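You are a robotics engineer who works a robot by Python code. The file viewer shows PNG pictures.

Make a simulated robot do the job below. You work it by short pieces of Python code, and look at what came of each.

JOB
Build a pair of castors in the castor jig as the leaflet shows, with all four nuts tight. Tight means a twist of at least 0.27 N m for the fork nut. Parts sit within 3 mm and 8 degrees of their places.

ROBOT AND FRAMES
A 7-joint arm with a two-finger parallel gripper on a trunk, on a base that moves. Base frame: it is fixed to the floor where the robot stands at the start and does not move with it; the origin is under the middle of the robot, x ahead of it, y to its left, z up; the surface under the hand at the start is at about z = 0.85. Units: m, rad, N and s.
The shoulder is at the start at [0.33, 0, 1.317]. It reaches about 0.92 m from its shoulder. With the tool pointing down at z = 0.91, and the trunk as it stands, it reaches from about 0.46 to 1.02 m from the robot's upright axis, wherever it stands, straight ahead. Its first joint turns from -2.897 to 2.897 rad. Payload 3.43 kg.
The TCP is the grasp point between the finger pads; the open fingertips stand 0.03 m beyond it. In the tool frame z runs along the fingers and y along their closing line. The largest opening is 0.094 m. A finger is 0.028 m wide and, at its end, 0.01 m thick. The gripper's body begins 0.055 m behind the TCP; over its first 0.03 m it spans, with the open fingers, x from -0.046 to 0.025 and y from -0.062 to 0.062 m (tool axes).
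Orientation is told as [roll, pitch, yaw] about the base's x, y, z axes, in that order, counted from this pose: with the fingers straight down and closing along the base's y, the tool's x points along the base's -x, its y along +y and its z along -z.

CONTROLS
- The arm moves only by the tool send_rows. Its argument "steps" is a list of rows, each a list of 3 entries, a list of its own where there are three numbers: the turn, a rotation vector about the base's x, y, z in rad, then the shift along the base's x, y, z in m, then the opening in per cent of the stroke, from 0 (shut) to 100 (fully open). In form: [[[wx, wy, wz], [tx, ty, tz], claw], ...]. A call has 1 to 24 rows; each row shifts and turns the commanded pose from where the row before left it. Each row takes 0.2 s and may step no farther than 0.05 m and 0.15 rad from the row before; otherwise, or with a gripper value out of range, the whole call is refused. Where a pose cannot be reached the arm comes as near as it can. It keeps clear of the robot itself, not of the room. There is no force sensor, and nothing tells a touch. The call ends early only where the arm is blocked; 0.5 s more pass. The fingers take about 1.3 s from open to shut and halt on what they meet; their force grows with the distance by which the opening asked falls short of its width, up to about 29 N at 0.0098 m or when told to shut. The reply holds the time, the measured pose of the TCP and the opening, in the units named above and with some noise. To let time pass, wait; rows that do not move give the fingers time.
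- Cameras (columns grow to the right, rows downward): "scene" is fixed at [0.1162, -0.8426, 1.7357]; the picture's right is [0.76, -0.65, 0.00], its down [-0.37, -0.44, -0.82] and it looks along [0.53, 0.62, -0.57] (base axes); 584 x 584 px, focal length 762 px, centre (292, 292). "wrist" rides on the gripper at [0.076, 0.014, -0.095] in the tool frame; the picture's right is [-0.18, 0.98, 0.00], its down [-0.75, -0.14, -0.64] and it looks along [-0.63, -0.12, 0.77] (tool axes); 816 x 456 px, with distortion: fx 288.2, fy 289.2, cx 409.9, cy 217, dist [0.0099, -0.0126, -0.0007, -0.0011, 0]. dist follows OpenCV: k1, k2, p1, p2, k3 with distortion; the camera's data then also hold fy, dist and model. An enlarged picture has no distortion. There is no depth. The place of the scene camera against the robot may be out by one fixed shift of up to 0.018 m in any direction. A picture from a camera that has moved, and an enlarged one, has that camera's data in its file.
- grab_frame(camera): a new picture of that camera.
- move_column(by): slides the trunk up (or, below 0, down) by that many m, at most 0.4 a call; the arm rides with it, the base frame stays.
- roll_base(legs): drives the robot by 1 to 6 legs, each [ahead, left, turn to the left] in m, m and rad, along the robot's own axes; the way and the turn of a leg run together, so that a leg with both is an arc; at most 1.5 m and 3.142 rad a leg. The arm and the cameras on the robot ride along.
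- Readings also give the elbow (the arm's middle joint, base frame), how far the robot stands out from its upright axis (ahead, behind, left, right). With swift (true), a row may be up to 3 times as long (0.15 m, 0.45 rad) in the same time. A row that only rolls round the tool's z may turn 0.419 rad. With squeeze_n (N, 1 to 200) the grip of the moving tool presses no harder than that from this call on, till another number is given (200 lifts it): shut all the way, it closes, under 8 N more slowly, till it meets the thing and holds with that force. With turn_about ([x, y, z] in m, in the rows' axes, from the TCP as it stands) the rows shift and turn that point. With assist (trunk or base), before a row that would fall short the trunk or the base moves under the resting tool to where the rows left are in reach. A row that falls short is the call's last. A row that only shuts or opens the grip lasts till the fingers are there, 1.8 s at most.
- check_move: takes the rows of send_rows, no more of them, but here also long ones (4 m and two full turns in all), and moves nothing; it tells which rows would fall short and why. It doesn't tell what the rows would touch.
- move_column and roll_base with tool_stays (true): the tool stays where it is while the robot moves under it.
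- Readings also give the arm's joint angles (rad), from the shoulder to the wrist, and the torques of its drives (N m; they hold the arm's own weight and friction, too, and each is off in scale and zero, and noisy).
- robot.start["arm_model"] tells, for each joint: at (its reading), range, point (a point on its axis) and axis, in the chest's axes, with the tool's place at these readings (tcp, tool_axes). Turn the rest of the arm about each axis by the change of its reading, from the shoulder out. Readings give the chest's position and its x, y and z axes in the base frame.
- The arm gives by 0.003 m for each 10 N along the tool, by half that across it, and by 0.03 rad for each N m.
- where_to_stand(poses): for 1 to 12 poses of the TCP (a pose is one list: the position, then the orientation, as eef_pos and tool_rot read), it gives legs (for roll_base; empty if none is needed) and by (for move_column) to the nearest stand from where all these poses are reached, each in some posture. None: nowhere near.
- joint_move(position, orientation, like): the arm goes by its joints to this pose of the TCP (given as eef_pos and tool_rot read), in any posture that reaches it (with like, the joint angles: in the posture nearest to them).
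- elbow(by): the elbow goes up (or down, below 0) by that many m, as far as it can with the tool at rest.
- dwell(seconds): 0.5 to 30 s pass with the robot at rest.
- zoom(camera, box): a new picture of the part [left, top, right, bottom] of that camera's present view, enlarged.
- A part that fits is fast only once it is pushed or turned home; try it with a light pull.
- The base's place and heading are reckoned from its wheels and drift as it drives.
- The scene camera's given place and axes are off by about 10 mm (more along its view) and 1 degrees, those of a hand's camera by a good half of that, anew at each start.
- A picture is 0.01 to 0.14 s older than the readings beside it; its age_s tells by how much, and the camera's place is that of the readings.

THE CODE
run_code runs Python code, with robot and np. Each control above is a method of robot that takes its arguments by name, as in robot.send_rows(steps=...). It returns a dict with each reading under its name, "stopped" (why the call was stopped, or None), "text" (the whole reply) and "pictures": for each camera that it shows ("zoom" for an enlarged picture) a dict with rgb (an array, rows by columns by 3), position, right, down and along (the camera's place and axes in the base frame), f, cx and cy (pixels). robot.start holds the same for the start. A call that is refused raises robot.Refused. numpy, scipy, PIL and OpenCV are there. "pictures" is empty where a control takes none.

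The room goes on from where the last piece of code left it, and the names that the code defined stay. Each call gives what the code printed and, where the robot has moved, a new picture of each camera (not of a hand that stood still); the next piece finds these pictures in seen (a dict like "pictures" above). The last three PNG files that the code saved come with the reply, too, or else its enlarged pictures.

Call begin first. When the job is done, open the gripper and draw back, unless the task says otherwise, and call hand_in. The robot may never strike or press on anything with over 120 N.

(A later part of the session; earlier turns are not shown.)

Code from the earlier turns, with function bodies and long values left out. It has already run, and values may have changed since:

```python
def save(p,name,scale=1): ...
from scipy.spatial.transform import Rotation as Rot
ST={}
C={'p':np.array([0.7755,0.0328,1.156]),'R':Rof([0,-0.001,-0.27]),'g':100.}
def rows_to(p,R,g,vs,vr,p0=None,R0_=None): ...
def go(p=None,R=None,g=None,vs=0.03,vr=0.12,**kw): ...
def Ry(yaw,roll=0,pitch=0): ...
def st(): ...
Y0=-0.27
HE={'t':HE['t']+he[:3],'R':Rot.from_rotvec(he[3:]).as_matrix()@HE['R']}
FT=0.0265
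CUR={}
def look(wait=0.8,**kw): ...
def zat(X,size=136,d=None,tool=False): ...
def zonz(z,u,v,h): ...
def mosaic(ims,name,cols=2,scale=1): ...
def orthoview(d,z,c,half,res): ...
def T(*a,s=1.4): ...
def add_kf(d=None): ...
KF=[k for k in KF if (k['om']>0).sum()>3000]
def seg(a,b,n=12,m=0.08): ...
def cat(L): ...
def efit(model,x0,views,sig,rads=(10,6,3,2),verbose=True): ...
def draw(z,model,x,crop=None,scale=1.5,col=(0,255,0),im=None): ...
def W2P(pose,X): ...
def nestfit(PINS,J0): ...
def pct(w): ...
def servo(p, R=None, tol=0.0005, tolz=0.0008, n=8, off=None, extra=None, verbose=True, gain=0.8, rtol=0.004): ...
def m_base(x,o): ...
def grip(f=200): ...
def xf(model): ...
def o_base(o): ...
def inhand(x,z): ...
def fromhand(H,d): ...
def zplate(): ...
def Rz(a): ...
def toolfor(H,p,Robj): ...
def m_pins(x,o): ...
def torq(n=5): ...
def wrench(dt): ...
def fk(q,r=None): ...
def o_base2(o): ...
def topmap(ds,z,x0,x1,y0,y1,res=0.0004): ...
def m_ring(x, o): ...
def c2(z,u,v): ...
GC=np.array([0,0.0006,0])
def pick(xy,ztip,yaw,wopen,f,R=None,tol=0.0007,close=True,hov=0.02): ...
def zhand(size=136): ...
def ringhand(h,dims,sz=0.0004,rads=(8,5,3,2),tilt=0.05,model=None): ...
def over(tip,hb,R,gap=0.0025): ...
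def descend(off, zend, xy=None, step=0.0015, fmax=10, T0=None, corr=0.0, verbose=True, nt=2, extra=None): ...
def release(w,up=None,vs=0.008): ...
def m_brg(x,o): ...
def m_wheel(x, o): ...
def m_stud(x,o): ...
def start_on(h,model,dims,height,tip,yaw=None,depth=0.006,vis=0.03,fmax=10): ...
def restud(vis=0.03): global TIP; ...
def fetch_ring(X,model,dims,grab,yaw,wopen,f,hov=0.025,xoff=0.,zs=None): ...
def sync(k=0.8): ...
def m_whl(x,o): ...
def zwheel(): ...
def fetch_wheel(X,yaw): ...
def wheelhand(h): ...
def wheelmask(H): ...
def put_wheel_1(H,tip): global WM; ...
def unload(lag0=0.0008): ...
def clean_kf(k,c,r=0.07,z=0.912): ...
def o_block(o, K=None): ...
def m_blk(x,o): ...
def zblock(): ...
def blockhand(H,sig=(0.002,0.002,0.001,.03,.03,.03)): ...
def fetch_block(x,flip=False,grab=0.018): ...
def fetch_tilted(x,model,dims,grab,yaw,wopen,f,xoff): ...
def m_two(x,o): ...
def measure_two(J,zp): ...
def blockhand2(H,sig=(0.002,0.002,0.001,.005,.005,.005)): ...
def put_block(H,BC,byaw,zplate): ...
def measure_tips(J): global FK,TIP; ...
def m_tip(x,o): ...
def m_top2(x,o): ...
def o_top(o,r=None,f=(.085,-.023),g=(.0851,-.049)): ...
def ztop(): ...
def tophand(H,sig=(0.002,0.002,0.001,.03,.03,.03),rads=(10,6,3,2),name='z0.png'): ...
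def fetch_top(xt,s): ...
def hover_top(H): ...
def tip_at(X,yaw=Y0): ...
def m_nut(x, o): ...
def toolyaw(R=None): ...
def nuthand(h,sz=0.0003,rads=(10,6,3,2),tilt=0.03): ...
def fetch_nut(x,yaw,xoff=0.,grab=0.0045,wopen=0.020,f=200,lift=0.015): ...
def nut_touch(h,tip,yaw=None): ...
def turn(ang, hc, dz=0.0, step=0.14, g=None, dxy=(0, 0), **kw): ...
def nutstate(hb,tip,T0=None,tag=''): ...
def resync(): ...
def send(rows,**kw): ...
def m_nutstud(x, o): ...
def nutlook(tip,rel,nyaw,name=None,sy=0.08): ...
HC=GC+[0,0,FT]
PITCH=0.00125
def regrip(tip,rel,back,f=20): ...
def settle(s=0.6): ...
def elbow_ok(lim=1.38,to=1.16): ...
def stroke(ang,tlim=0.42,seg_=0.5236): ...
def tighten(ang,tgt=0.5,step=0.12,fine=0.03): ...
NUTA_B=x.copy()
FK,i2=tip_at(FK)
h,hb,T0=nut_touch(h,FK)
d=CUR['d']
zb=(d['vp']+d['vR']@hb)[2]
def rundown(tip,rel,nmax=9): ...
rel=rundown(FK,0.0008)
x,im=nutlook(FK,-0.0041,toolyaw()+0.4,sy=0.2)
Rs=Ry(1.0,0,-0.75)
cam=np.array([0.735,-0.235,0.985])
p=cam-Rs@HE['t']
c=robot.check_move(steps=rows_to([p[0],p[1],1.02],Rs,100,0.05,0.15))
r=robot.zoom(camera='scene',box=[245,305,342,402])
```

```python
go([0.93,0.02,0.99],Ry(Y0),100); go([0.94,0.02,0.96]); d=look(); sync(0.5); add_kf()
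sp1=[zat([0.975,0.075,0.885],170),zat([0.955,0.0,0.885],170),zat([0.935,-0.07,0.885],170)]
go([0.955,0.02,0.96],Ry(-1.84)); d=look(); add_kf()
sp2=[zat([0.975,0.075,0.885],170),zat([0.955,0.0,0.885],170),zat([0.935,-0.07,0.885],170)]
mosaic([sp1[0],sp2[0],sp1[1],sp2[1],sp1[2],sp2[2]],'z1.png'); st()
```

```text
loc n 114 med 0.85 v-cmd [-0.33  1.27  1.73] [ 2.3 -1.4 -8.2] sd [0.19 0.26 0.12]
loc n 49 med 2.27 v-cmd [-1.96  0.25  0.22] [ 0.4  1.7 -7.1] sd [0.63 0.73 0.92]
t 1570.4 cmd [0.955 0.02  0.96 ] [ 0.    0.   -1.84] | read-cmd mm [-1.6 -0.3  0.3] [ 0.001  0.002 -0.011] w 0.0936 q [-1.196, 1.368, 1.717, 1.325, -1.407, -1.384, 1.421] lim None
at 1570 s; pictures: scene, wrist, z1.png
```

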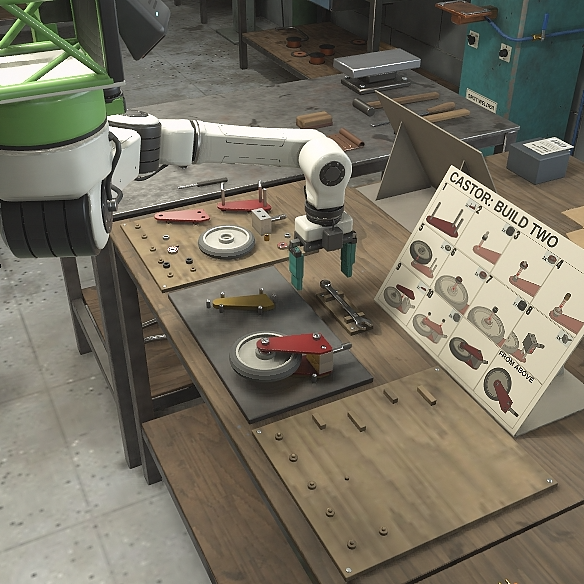

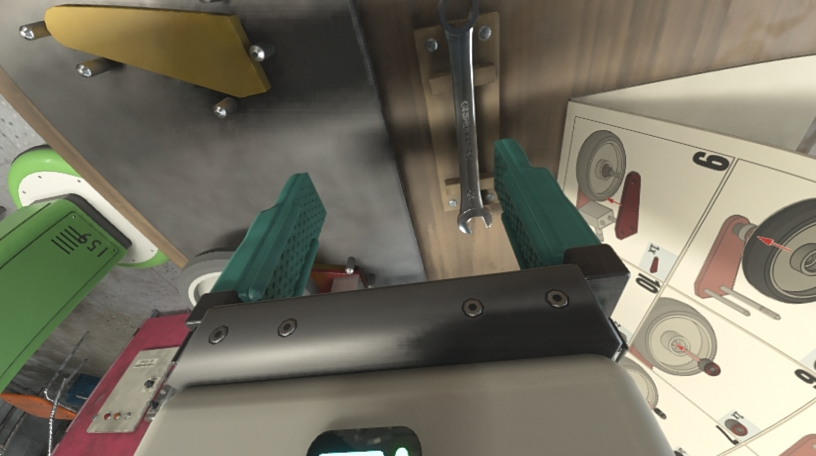

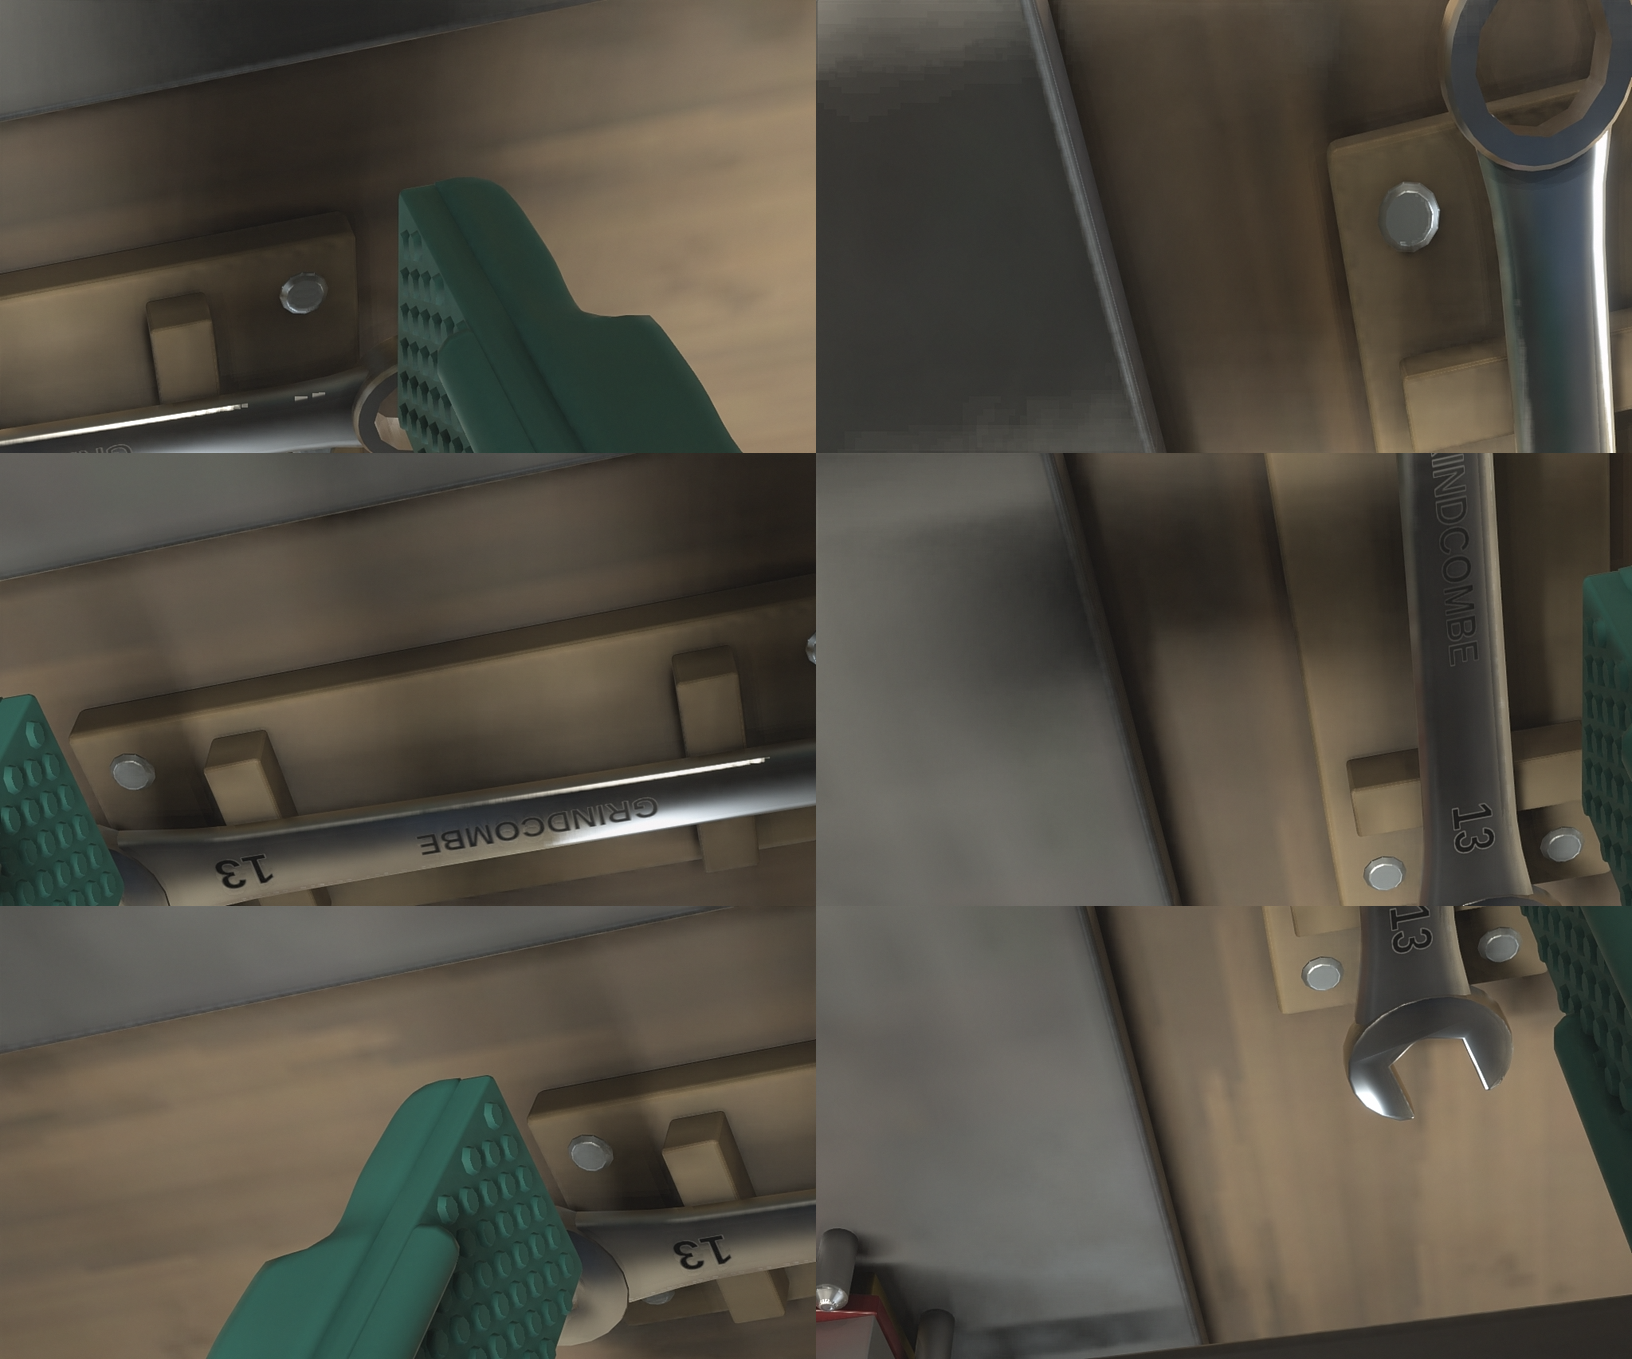

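```python
KF.pop()
go([0.985,0.05,0.945],Ry(-1.84),pct(0.06),vs=0.015); d=look(); zr=zat([1.008,0.09,0.88])
go([0.95,-0.02,0.96],Ry(Y0)); go([0.945,-0.06,0.94]); d=look(); add_kf(); zo=[zat([0.965,-0.065,0.88])]
go([0.96,-0.04,0.945],Ry(0.5)); d=look(); add_kf(); zo.append(zat([0.965,-0.065,0.88]))
go([0.975,-0.02,0.94],Ry(1.3)); d=look(); add_kf(); zo.append(zat([0.965,-0.065,0.88])); zsh=zat([0.985,0.01,0.88],200)
mosaic([zr]+zo,'z1.png'); save(zsh,'z2.png'); st()
```

```text
loc n 21 med 3.32 v-cmd [-1.47  0.61  0.37] [ 0.4  1.6 -7. ] sd [0.85 0.85 1.  ]
loc n 174 med 1.54 v-cmd [-0.12  1.6   0.25] [ 5.2 -2.1 -8.5] sd [0.19 0.21 0.18]
loc n 81 med 1.22 v-cmd [0.23 1.42 0.92] [-2.3 -1.  -7.3] sd [0.23 0.26 0.27]
loc n 18 med 2.19 v-cmd [-0.16  1.66  0.35] [ 1.2  3.6 -3. ] sd [0.52 0.46 1.08]
t 1582.2 cmd [ 0.975 -0.02   0.94 ] [0.  0.  1.3] | read-cmd mm [-3.4  1.   1.3] [ 0.002  0.006 -0.005] w 0.0596 q [-1.096, 1.197, 1.511, 1.248, -1.197, -1.511, -1.716] lim None
at 1582 s; pictures: scene, wrist, z1.png, z2.png
```

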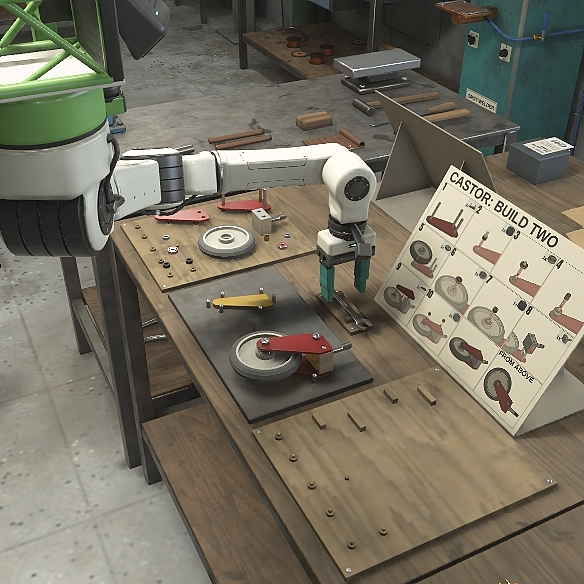

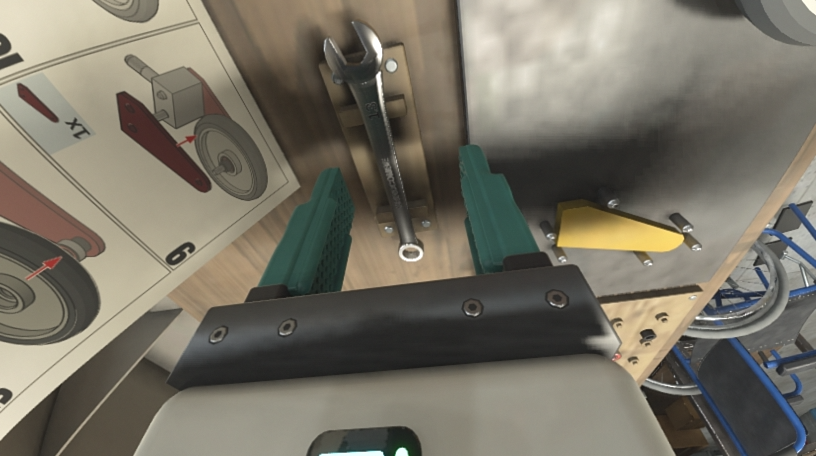

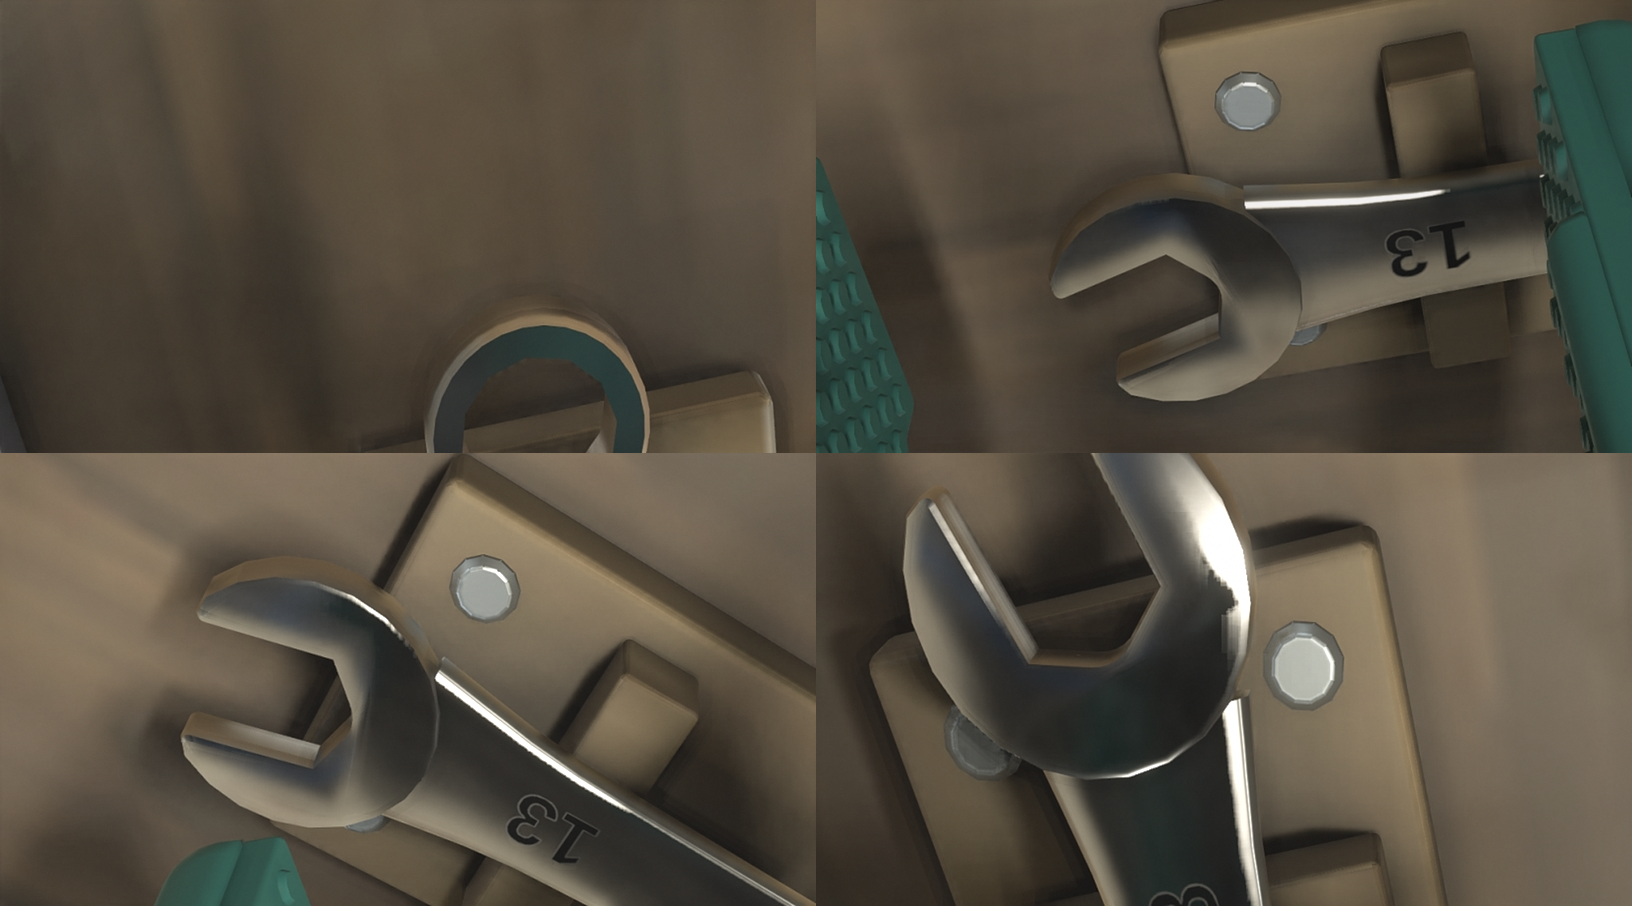

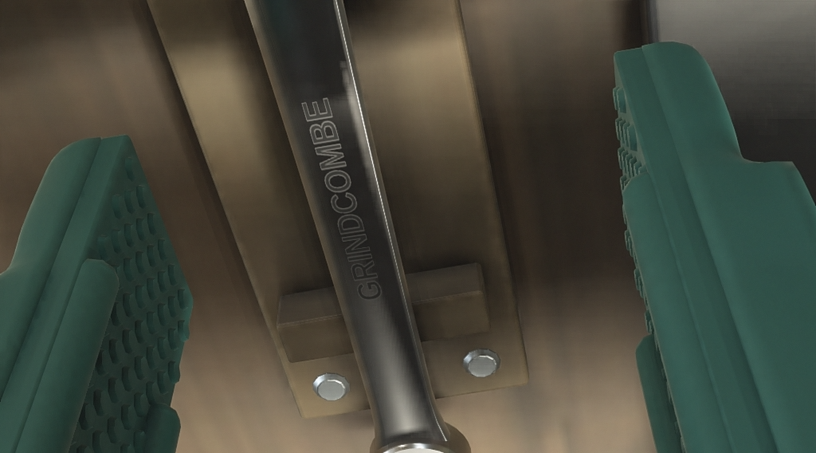

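```python
z0_,z1_,z2_=zo
t=lambda *a:T(*a,s=1)
cA=t((z0_,351,255),(z1_,333,207),(z2_,347,134)); cB=t((z0_,401,338),(z1_,316,312),(z2_,212,210)); tA=t((z0_,244,297),(z1_,202,164)); tB=t((z0_,303,380),(z1_,186,284),(z2_,112,49))
sc_=t((z0_,431,103),(z1_,484,139),(z2_,487,215)); bB=t((z0_,400,316),(z1_,319,291)); rail=t((z0_,570,84),(z1_,622,220)); rail2=t((z0_,658,68),(z1_,697,256))
zj=(cA[2]+cB[2]+tA[2]+tB[2])/4
for z,pts in ((z0_,((351,255),(401,338),(244,297),(303,380),(398,277))),(z1_,((333,207),(316,312),(202,164),(186,284),(353,262))),(z2_,((347,134),(212,210),(281,0),(112,49),(312,199)))):
    Q=[zonz(z,*p,zj) for p in pts]; da=Q[2]-Q[0]; db=Q[3]-Q[1]; u=(da/np.linalg.norm(da)+db/np.linalg.norm(db))/2
    print('jaw dir',np.arctan2(da[1],da[0]).round(3),np.arctan2(db[1],db[0]).round(3),'width',np.cross(u,Q[1]-Q[0])[2]*1e3,np.cross(u,Q[3]-Q[2])[2]*1e3,'len',np.linalg.norm(da)*1e3,np.linalg.norm(db)*1e3,'throat',(Q[4]-(Q[0]+Q[1])/2)@u*1e3,np.cross(u,Q[4]-(Q[0]+Q[1])/2)[2]*1e3,(Q[0]+Q[1])/2*1e3)
mosaic([orthoview(KF[-1],zj,(0.985,0.005),0.1,0.00025),orthoview(KF[-3],zj,(0.985,0.005),0.1,0.00025)],'z1.png')
for uv in ((247,0),(340,0),(318,230),(398,230),(372,415),(432,400),(283,325),(485,293),(290,362)): print(zonz(zsh,*uv,zj-0.002)*1e3)
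```

```text
[966.3  -72.95 878.65] [0.17 0.06 0.13]
[979.75 -73.02 877.94] [0.32 0.5  0.21]
[965.66 -86.56 878.95] [0.14 0.14]
[980.49 -86.8  877.59] [0.11 0.1  0.06]
[960.7  -59.56 863.63] [0.04 0.14 0.1 ]
[978.58 -72.9  875.13] [0.22 0.22]
[961.48 -42.97 871.88] [0.06 0.06]
[963.6  -33.66 871.76] [0.4 0.4]
jaw dir -1.606 -1.553 width 13.04365980711185 13.75686467051935 len 13.826911202006471 13.401400328395376 throat -3.509190600204647 -1.429940898912913 [973.203  -73.1066 878.2814]
jaw dir -1.613 -1.505 width 12.725845287371444 14.22601648144534 len 13.728581428795122 14.01740299765153 throat -2.9684429545568105 -0.7391816072115428 [972.7949 -72.7884 878.2814]
jaw dir -1.593 -1.532 width 13.544578420650863 14.287991623747619 len 10.600375172614948 13.672778607153841 throat -3.0222734189172913 -1.4328051598663436 [973.0531 -73.0843 878.2814]
[989.2593 -35.2046 876.2814]
[976.7235 -28.9871 876.2814]
[1000.1938    6.3266  876.2814]
[987.7586  12.5402 876.2814]
[1012.3327   50.0639  876.2814]
[999.9391  51.7396 876.2814]
[1016.416    22.1283  876.2814]
[979.8413  32.0378 876.2814]
[1019.834    30.6329  876.2814]
at 1582 s; pictures: z1.png
```

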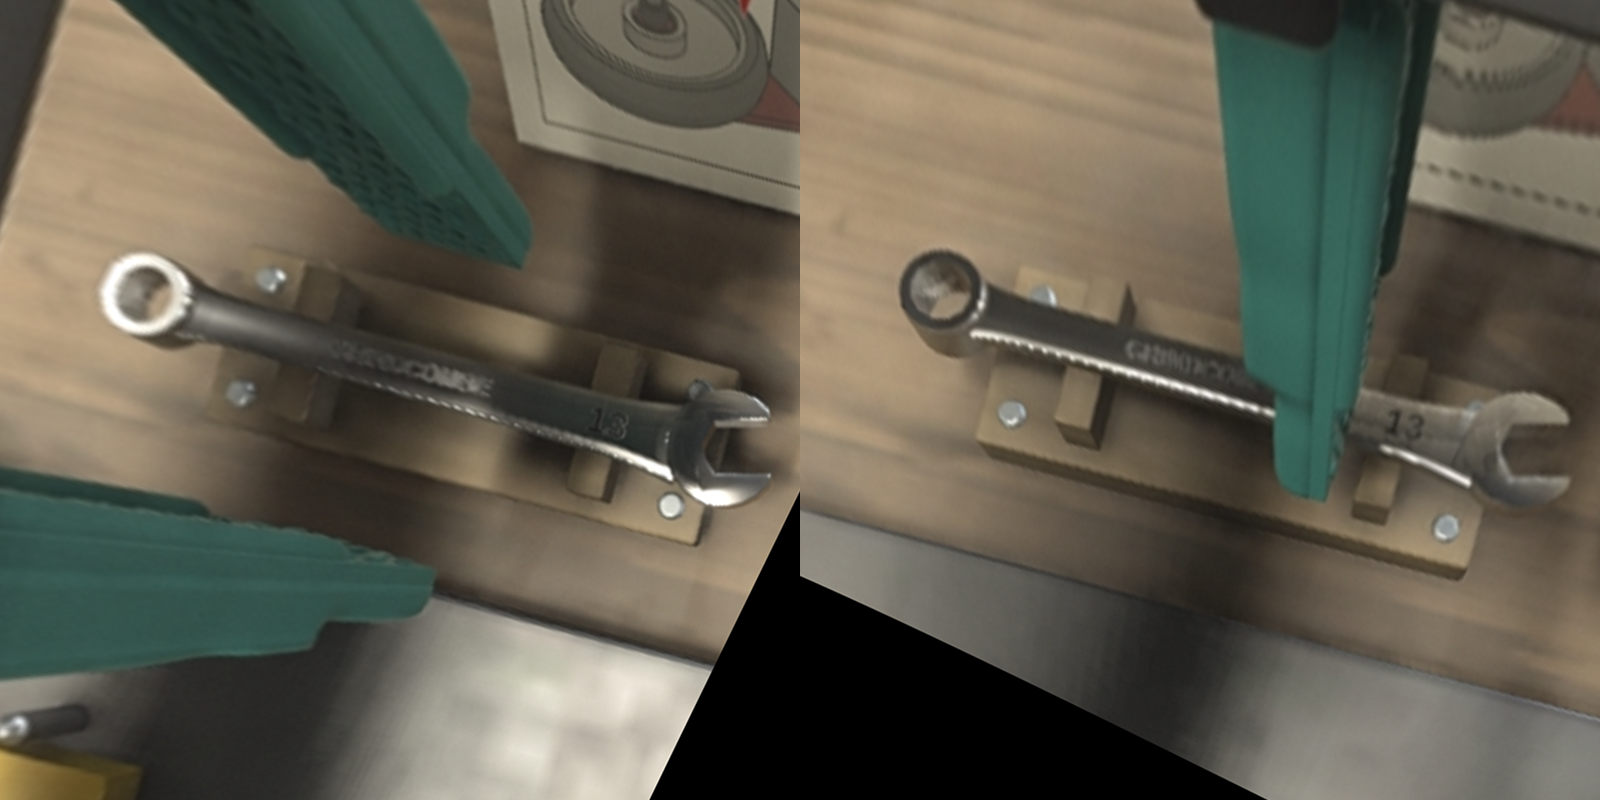

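```python
JW=0.00675
def o_jaw(o):
    L=[seg([-0.0037,s*JW,0],[0.0095,s*JW,0],14,0.06) for s in (1,-1)]+[seg([-0.00375,s*JW,0],[-0.0069,s*0.0013,0],8,0.15) for s in (1,-1)]
    return cat(L)
M_JAW=xf(o_jaw)
XJ=np.array([0.9731,-0.0768,0.8783,0,0,-1.571]); SY=1.30
gp=np.array([0.983,-0.032,0]); us=np.array([np.cos(SY),np.sin(SY),0]); gp=gp+us*(0.063-(gp-XJ[:3])@us); gp[2]=0.8675; print(gp)
R=Ry(SY); off=GC+[0,0,FT]
go(gp-R@off+[0,0,0.025],R,pct(0.03),vs=0.01); d=look(); sync(0.5); add_kf()
z=zat([0,0,0.04],200,tool=True)
def m_shank(x,o):
    u=np.array([np.cos(x[3]),np.sin(x[3]),0]); n=np.array([-u[1],u[0],0]); c=np.array([gp[0],gp[1],x[2]])+n*x[0]
    return cat([seg(c+s*x[1]*n-0.018*u,c+s*x[1]*n+0.035*u,24,0.02) for s in (1,-1)])
xs=efit(m_shank,[0,0.0066,0.8745,SY],[z],[.002,.001,0,.03],rads=(14,8,5,3))
zj_=zat(XJ[:3]); xj=efit(M_JAW,XJ,[zj_],[.002,.002,0,0,0,.03],rads=(14,8,5,3,2))
mosaic([draw(z,m_shank,xs,scale=1),draw(zj_,M_JAW,xj,scale=1)],'z1.png')
```

```text
[ 0.9876 -0.0154  0.8675]
loc n 79 med 1.31 v-cmd [-0.65  2.85 -0.63] [ 1.5  4.8 -2.4] sd [0.17 0.15 0.27]
fit [  -0.68    6.57  874.5  1317.83] [(48, 48, 0.29)]
fit [  973.56   -76.93   878.3      0.       0.   -1594.56] [(32, 44, 0.54)]
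at 1584 s; pictures: scene, wrist, z1.png
```

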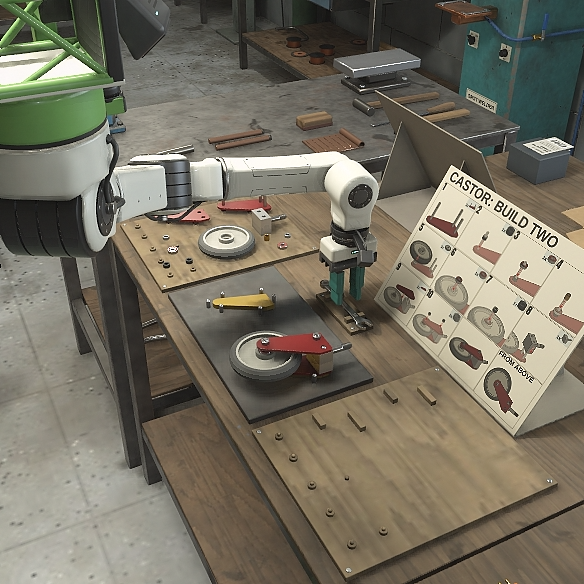

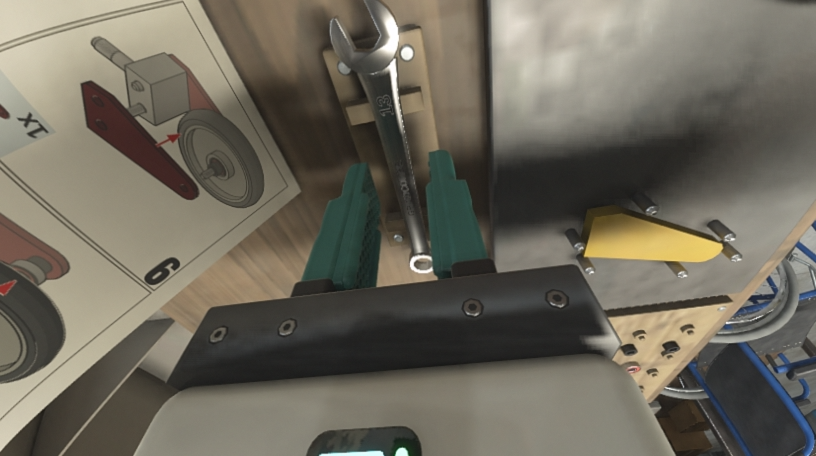

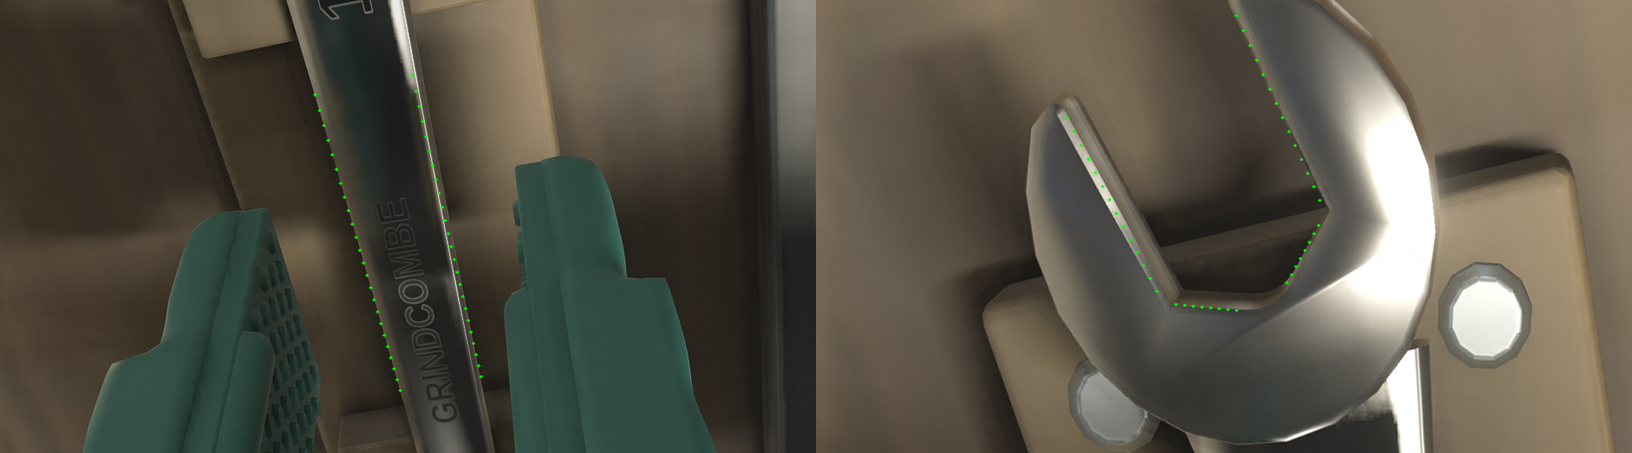

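```python
SY=1.308; n_=np.array([-us[1],us[0],0]); gp2=gp+n_*xs[0]; R=Ry(SY)
go(gp2-R@off+[0,0,0.001]-0.5*(d['vp']-d['cp']),R,vs=0.005); servo(gp2,R,off=off,tol=0.0007,tolz=0.0008,n=5)
d=CUR['d']; SPK=d; add_kf(); SP_POSE=(d['vp'].copy(),d['vR'].copy()); HJ0=inhand(xj,dict(tR=d['vR'],tp=d['vp'])); print(HJ0[0]*1e3)
za_=zat(HJ0[0]+[-0.003,0,0],tool=True)
grip(200); go(C['p']+[0,0,0.02],vs=0.004); look()
zb_=zat(HJ0[0]+[-0.003,0,0],tool=True)
mosaic([za_,zb_],'z1.png')
r=robot.zoom(camera='scene',box=[295,255,392,352]); save(r['pictures']['zoom'],'z2.png')
```

```text
servo 0 [-0.08  0.65  0.57] [ 2.1  3.1 -1.6] n 115 sd 0.15
[63.6027 -1.452  16.1821]
grip w 0.0135
loc n 199 med 0.87 v-cmd [ 0.53  0.88 -0.33] [ 3.   3.1 -2.2] sd [0.1  0.06 0.08]
at 1590 s; pictures: scene, wrist, z1.png, z2.png
```

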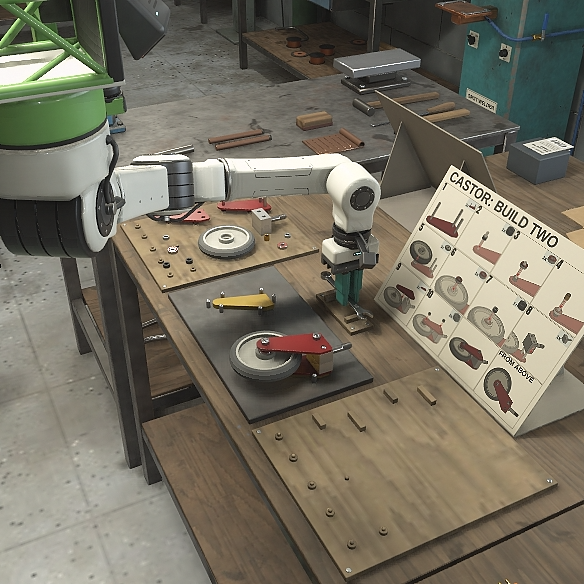

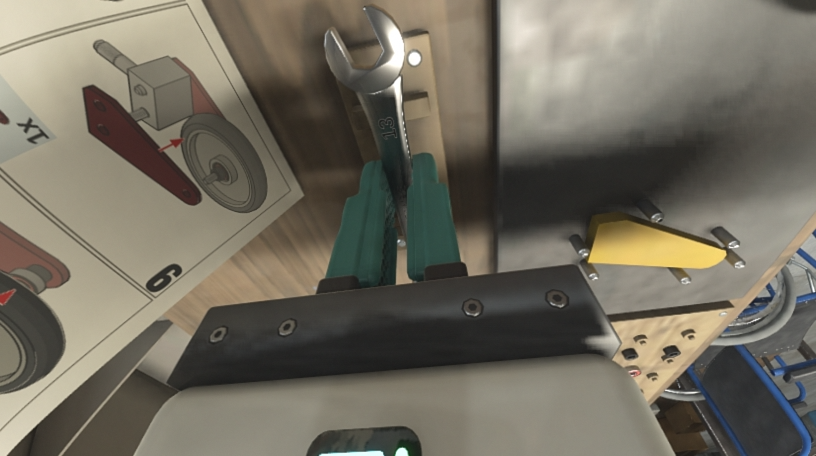

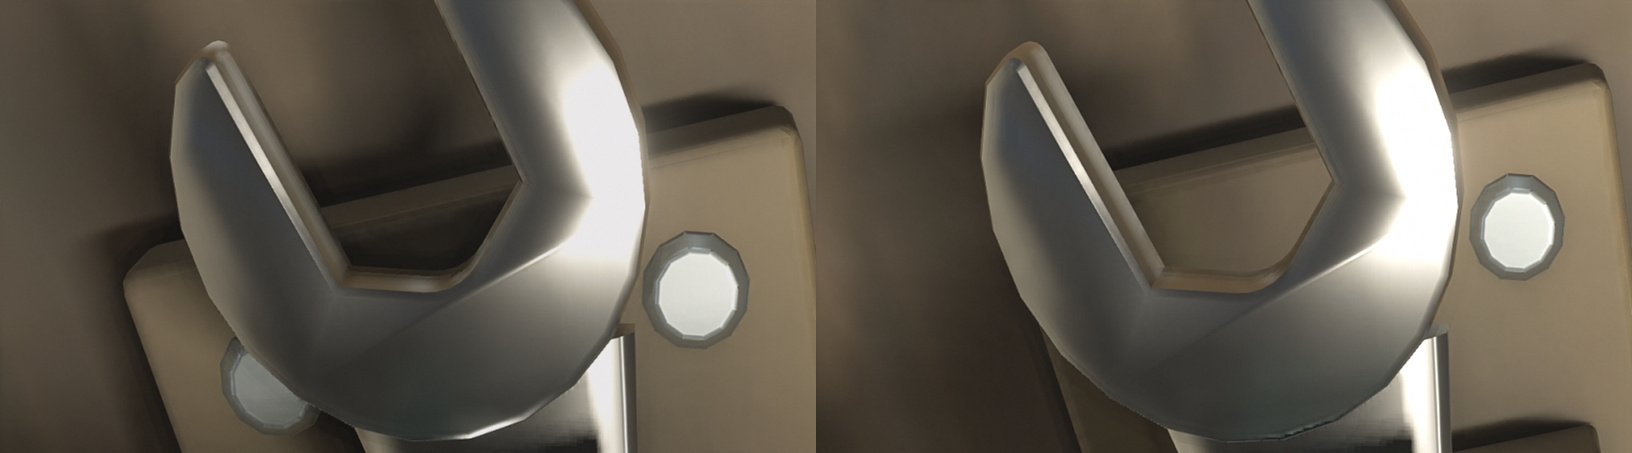

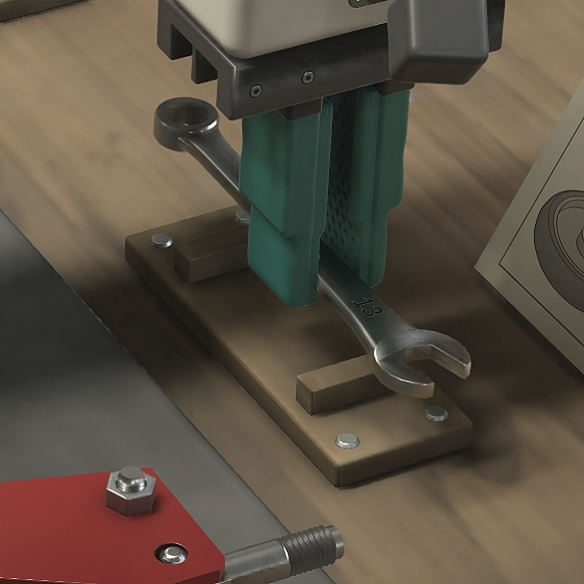

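```python
def o_jaw2(o,w,tb=0.005):
    L=[]
    for s in (1,-1):
        zz=-0.0005 if s*o[1]>w else -tb
        L.append(seg([-0.003,s*w,zz],[0.0085,s*w,zz],16,0.03))
        a=np.array([-w/np.sqrt(3),s*w,0]); b=np.array([-0.0069,s*0.0014,0]); nn=np.array([abs(a[1]-b[1]),-s*abs(a[0]-b[0]),0])
        zz=-tb if (o-a)@nn>0 else -0.0005
        L.append(seg(a+[0,0,zz],b+[0,0,zz],8,0.15))
    return cat(L)
def m_jaw2(x,o): return xf(lambda oo:o_jaw2(oo,x[6]))(x,o)
def jawhand(HJ,w=None,rads=(10,6,3,2)):
    z=zat(HJ[0]+[0.002,0,0.002],160,tool=True); x0=fromhand(HJ,CUR['d'])
    x=efit(m_jaw2,[*x0,w or 0.0067],[z],[.001,.001,0,0,0,.04,0 if w else .0004],rads=rads)
    H=inhand(x,z); print(' jaw in hand',(H[0]*1e3).round(2),'dir',round((x[5]-toolyaw(z['tR']))%(2*np.pi)-np.pi,3)); return H,x,z
d=CUR['d']; xx=fromhand(HJ0,d); xx[3:]=[0,0,toolyaw(d['vR'])+0.27-np.pi]; HJ=inhand(xx,dict(tR=d['vR'],tp=d['vp']))
HJ,x,z=jawhand(HJ); im0=draw(z,m_jaw2,x,scale=1); JWF=x[6]
def jawpose(HJ,c,zt,jyaw): return toolfor(HJ,[c[0],c[1],zt],Rz(jyaw))
def pick_jyaw(nyaw,toolwant,HJ):
    rel=Rot.from_matrix(Ry(0)@HJ[1]).as_rotvec()[2]; j=toolwant+rel
    return nyaw+np.round((j-nyaw)/(np.pi/3))*np.pi/3
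jy=pick_jyaw(NUTA_B[4],0.8,HJ); uj=np.array([np.cos(jy),np.sin(jy)])
p,R=jawpose(HJ,NUTA_B[:2]-uj*0.004,0.947,jy); print(p,toolyaw(R))
go([C['p'][0],C['p'][1],0.985],vs=0.012); go([p[0],p[1],0.985],R,vs=0.02); go(p,vs=0.005); d=look(); sync(0.5)
z=zat(NUTA_B[:3],160); xn=efit(m_nutstud,NUTA_B,[z],[.0015,.0015,0,.0003,.08],rads=(12,8,5,3,2))
mosaic([im0,draw(z,m_nutstud,xn,scale=1)],'z1.png')
```

```text
fit [  974.04   -77.52   898.51     0.       0.   -1566.14     6.5 ] [(47, 48, 0.17)]
 jaw in hand [63.84 -1.34 16.18] dir 0.27
[ 0.8041 -0.0014  0.9633] 0.7651905548987946
loc n 58 med 0.82 v-cmd [-0.78  0.11  0.9 ] [ 1.5 -3.4 -3.4] sd [0.34 0.42 0.26]
fit [756.87 -50.75 937.5   -3.09  -7.03] [(77, 96, 0.31)]
at 1596 s; pictures: scene, wrist, z1.png
```

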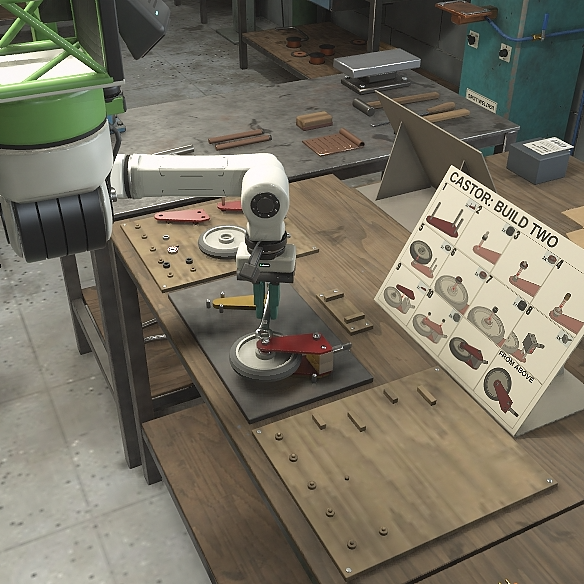

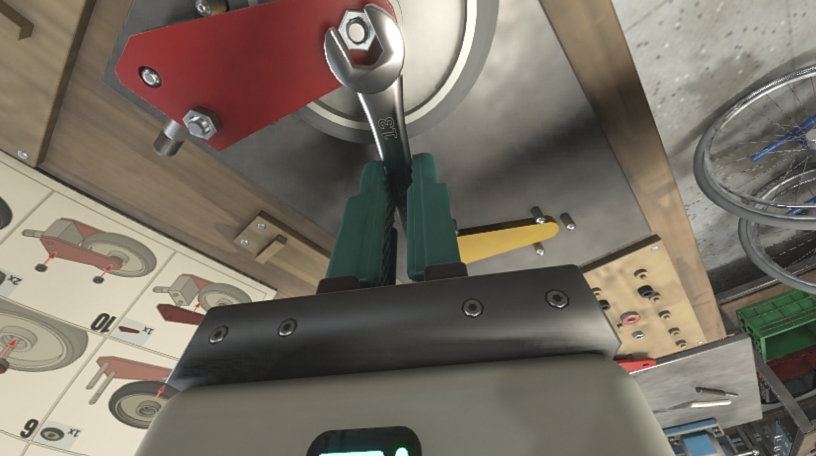

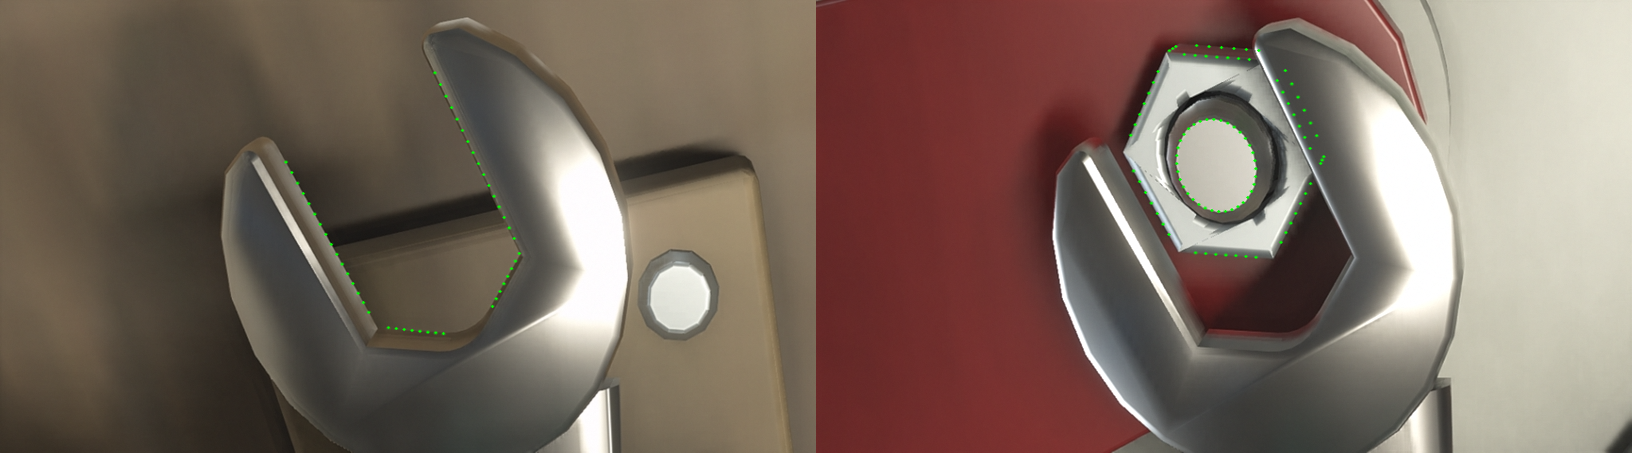

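```python
def jaw_err(xn,HJ,sy=0.03):
    d=look(0.5,verbose=False); z=zat(HJ[0]+[0.006,0,0.002],170,tool=True)
    xn=efit(m_nutstud,xn,[z],[.0012,.0012,0,0,sy],rads=(12,8,5,3,2),verbose=False)
    xj=fromhand(HJ,d); q=W2P(xj[[0,1,5]],xn); dy=(xn[4]-xj[5]+np.pi/6)%(np.pi/3)-np.pi/6
    return xn,q,dy,xj,z
def jaw_move(HJ,xj,dq,dz=0.,dyaw=0.):
    v=Rz(xj[5])@[dq[0],dq[1],dz]; Rn=Rz(dyaw)@C['R']; go(C['p']+v+C['R']@HJ[0]-Rn@HJ[0],Rn,vs=0.002)
def engage(xn,HJ):
    ztop=xn[2]+xn[3]+0.0005
    xn,q,dy,xj,z=jaw_err(xn,HJ); jaw_move(HJ,xj,[q[0]-0.0155,q[1]],0,dy)
    go(C['p']+[0,0,ztop+0.002-xj[2]],vs=0.003)
    for i in range(10):
        xn,q,dy,xj,z=jaw_err(xn,HJ); print(' pre',(q*1e3).round(2),'dyaw %.3f'%dy,'dz %.2f'%((xj[2]-ztop)*1e3))
        if abs(q[1])<0.0003 and abs(dy)<0.012 and abs(xj[2]-ztop)<0.0006 and q[0]<0.017: break
        jaw_move(HJ,xj,[0.8*(q[0]-0.015),0.8*q[1]],0.8*(ztop-xj[2]),0.8*dy if abs(dy)>0.007 else 0)
    T0=torq(5); ok=False
    for i in range(25):
        jaw_move(HJ,xj,[min(0.0015,max(q[0]-0.0003,0.0005)),0.4*q[1]],0.4*(ztop-xj[2]))
        Wr=wrench(torq(3)-T0); xn,q,dy,xj,z=jaw_err(xn,HJ); Fj=Rz(xj[5]).T@Wr[:3]
        print(' in',(q*1e3).round(2),'dyaw %.3f'%dy,'dz %.2f'%((xj[2]-ztop)*1e3),'F',Fj.round(1))
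        if q[0]<0.0009: ok=True; break
        if Fj[0]<-6: ok=q[0]<0.002; break
    save(draw(z,m_jaw2,[*xj,JWF],scale=1,im=draw(z,m_nutstud,xn,scale=1),col=(255,0,255)),'z1.png')
    return ok,xn,T0
ok,xn,T0=engage(xn,HJ); print(ok)
```

```text
pre [15.58  0.12] dyaw -0.004 dz 2.04
 pre [14.85 -0.55] dyaw -0.002 dz 0.39
 pre [15.09  0.01] dyaw -0.003 dz 0.14
 in [13.41  0.32] dyaw -0.002 dz 0.69 F [ 0.8 -1.8  0.2]
 in [11.59  0.55] dyaw -0.007 dz 0.17 F [ 0.9 -2.8  0.7]
 in [10.74  0.54] dyaw -0.005 dz 0.56 F [ 0.2 -0.5  0.4]
 in [8.84 0.29] dyaw 0.003 dz -0.03 F [ 0.7 -4.   1.4]
 in [7.92 0.29] dyaw -0.003 dz -0.34 F [ 1.6 -2.3  1.7]
 in [6.27 0.27] dyaw 0.004 dz -0.38 F [-0.3 -2.   2.2]
 in [4.5  0.26] dyaw 0.013 dz 0.12 F [-1.5 -3.2  0. ]
 in [2.93 0.28] dyaw 0.015 dz -0.00 F [ 0.9 -2.6  1.3]
 in [2.26 0.26] dyaw 0.018 dz -0.22 F [ 0.9 -2.6  1.2]
 in [0.71 0.37] dyaw 0.014 dz -0.34 F [-1.3 -1.7  2.3]
True
at 1630 s; pictures: scene, wrist, z1.png
```

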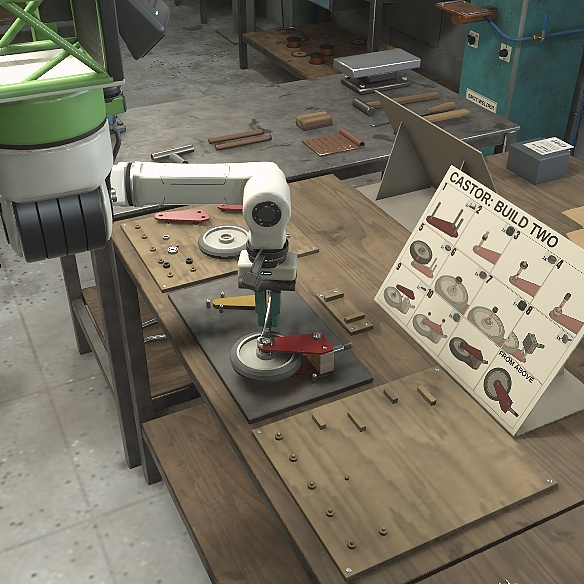

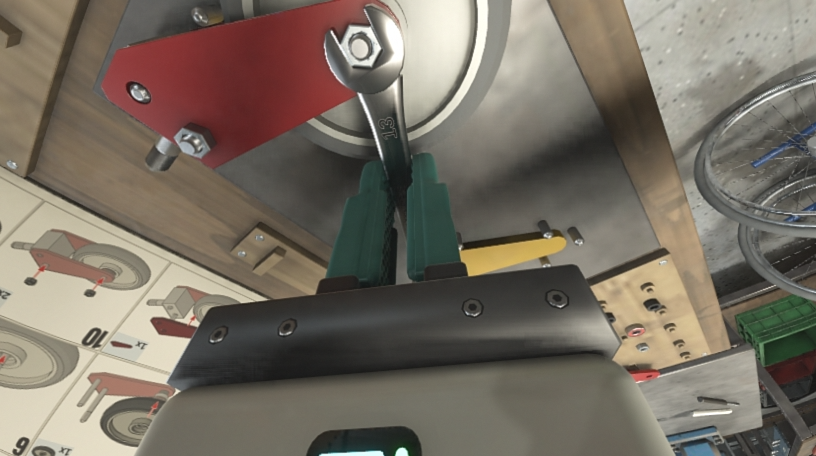

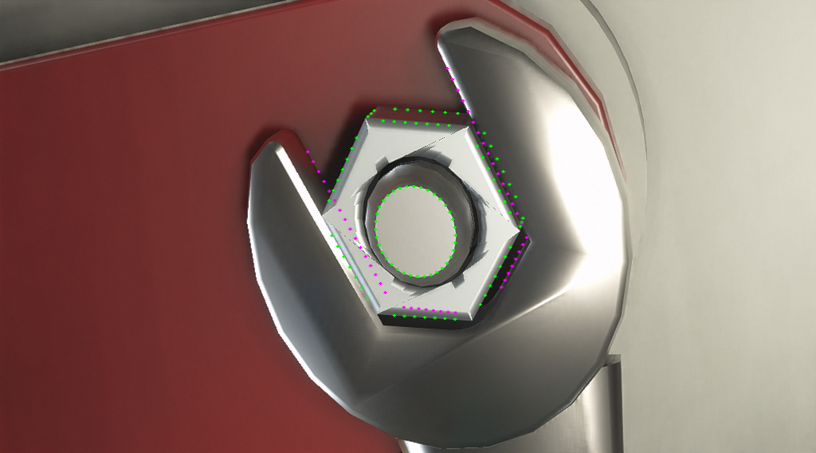

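```python
def nut_wrench(dt,hj):
    # wrench that the nut puts on the spanner, at the jaw's centre; Mz>0 resists clockwise turning
    J=fk(ST['q'])[1]; r=C['R']@hj; Jn=np.vstack([J[:3]+np.cross(J[3:].T,r).T,J[3:]])
    S_=np.array([.5,.6,.6,.5,.05,.04,.03]); pr=np.diag([1/30]*3+[1/0.06]*2+[1/3])
    return -np.linalg.lstsq(np.vstack([Jn.T/S_[:,None],pr]),np.concatenate([dt/S_,np.zeros(6)]),rcond=None)[0]
def spanner_turn(xn,HJ,T0,tgt,amax,step=0.04):
    done=0; hj=HJ[0]+[0,0,0.003]; y0=xn[4]
    while done<amax:
        turn(-step,hj); done+=step; t=torq(6); Wr=nut_wrench(t-T0,hj)
        x0=xn.copy(); x0[4]-=step*0.6
        xn,q,dy,xj,z=jaw_err(x0,HJ,sy=0.05)
        print(' %.2f nut turned %.3f'%(done,y0-xn[4]),'T %.2f'%Wr[5],'t7 %.2f'%(t-T0)[6],'F',(Rz(xj[5]).T@Wr[:3]).round(1),'q',(q*1e3).round(1),'w',ST['w'])
        if Wr[5]>tgt or ST['w']>0.0155: break
    save(draw(z,m_jaw2,[*xj,JWF],scale=1,im=draw(z,m_nutstud,xn,scale=1),col=(255,0,255)),'z1.png')
    return xn,done,t
T1=torq(8); print(nut_wrench(T1-T0,HJ[0]).round(2))
xn,done,tl=spanner_turn(xn,HJ,T0,0.45,0.5)
```

```text
[ 0.71  0.88  2.41 -0.   -0.01 -0.03]
 0.04 nut turned 0.030 T 0.07 t7 -0.08 F [-1.1 -2.3 -0.7] q [1.6 1. ] w 0.0135
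 0.08 nut turned 0.049 T 0.21 t7 -0.04 F [-3.3 -3.2  1.2] q [1.1 1.1] w 0.0135
 0.12 nut turned 0.062 T 0.31 t7 0.06 F [-2.9 -3.2  0.6] q [0.7 0.6] w 0.0135
 0.16 nut turned 0.109 T 0.37 t7 0.11 F [-2.9 -3.4  0.7] q [0.8 0.6] w 0.0135
 0.20 nut turned 0.048 T 0.42 t7 0.17 F [-0.7 -3.8  1.1] q [1.2 1.3] w 0.0135
 0.24 nut turned 0.156 T 0.46 t7 0.21 F [-2.2 -3.5 -0.2] q [0.8 0.9] w 0.0135
at 1659 s; pictures: scene, wrist, z1.png
```

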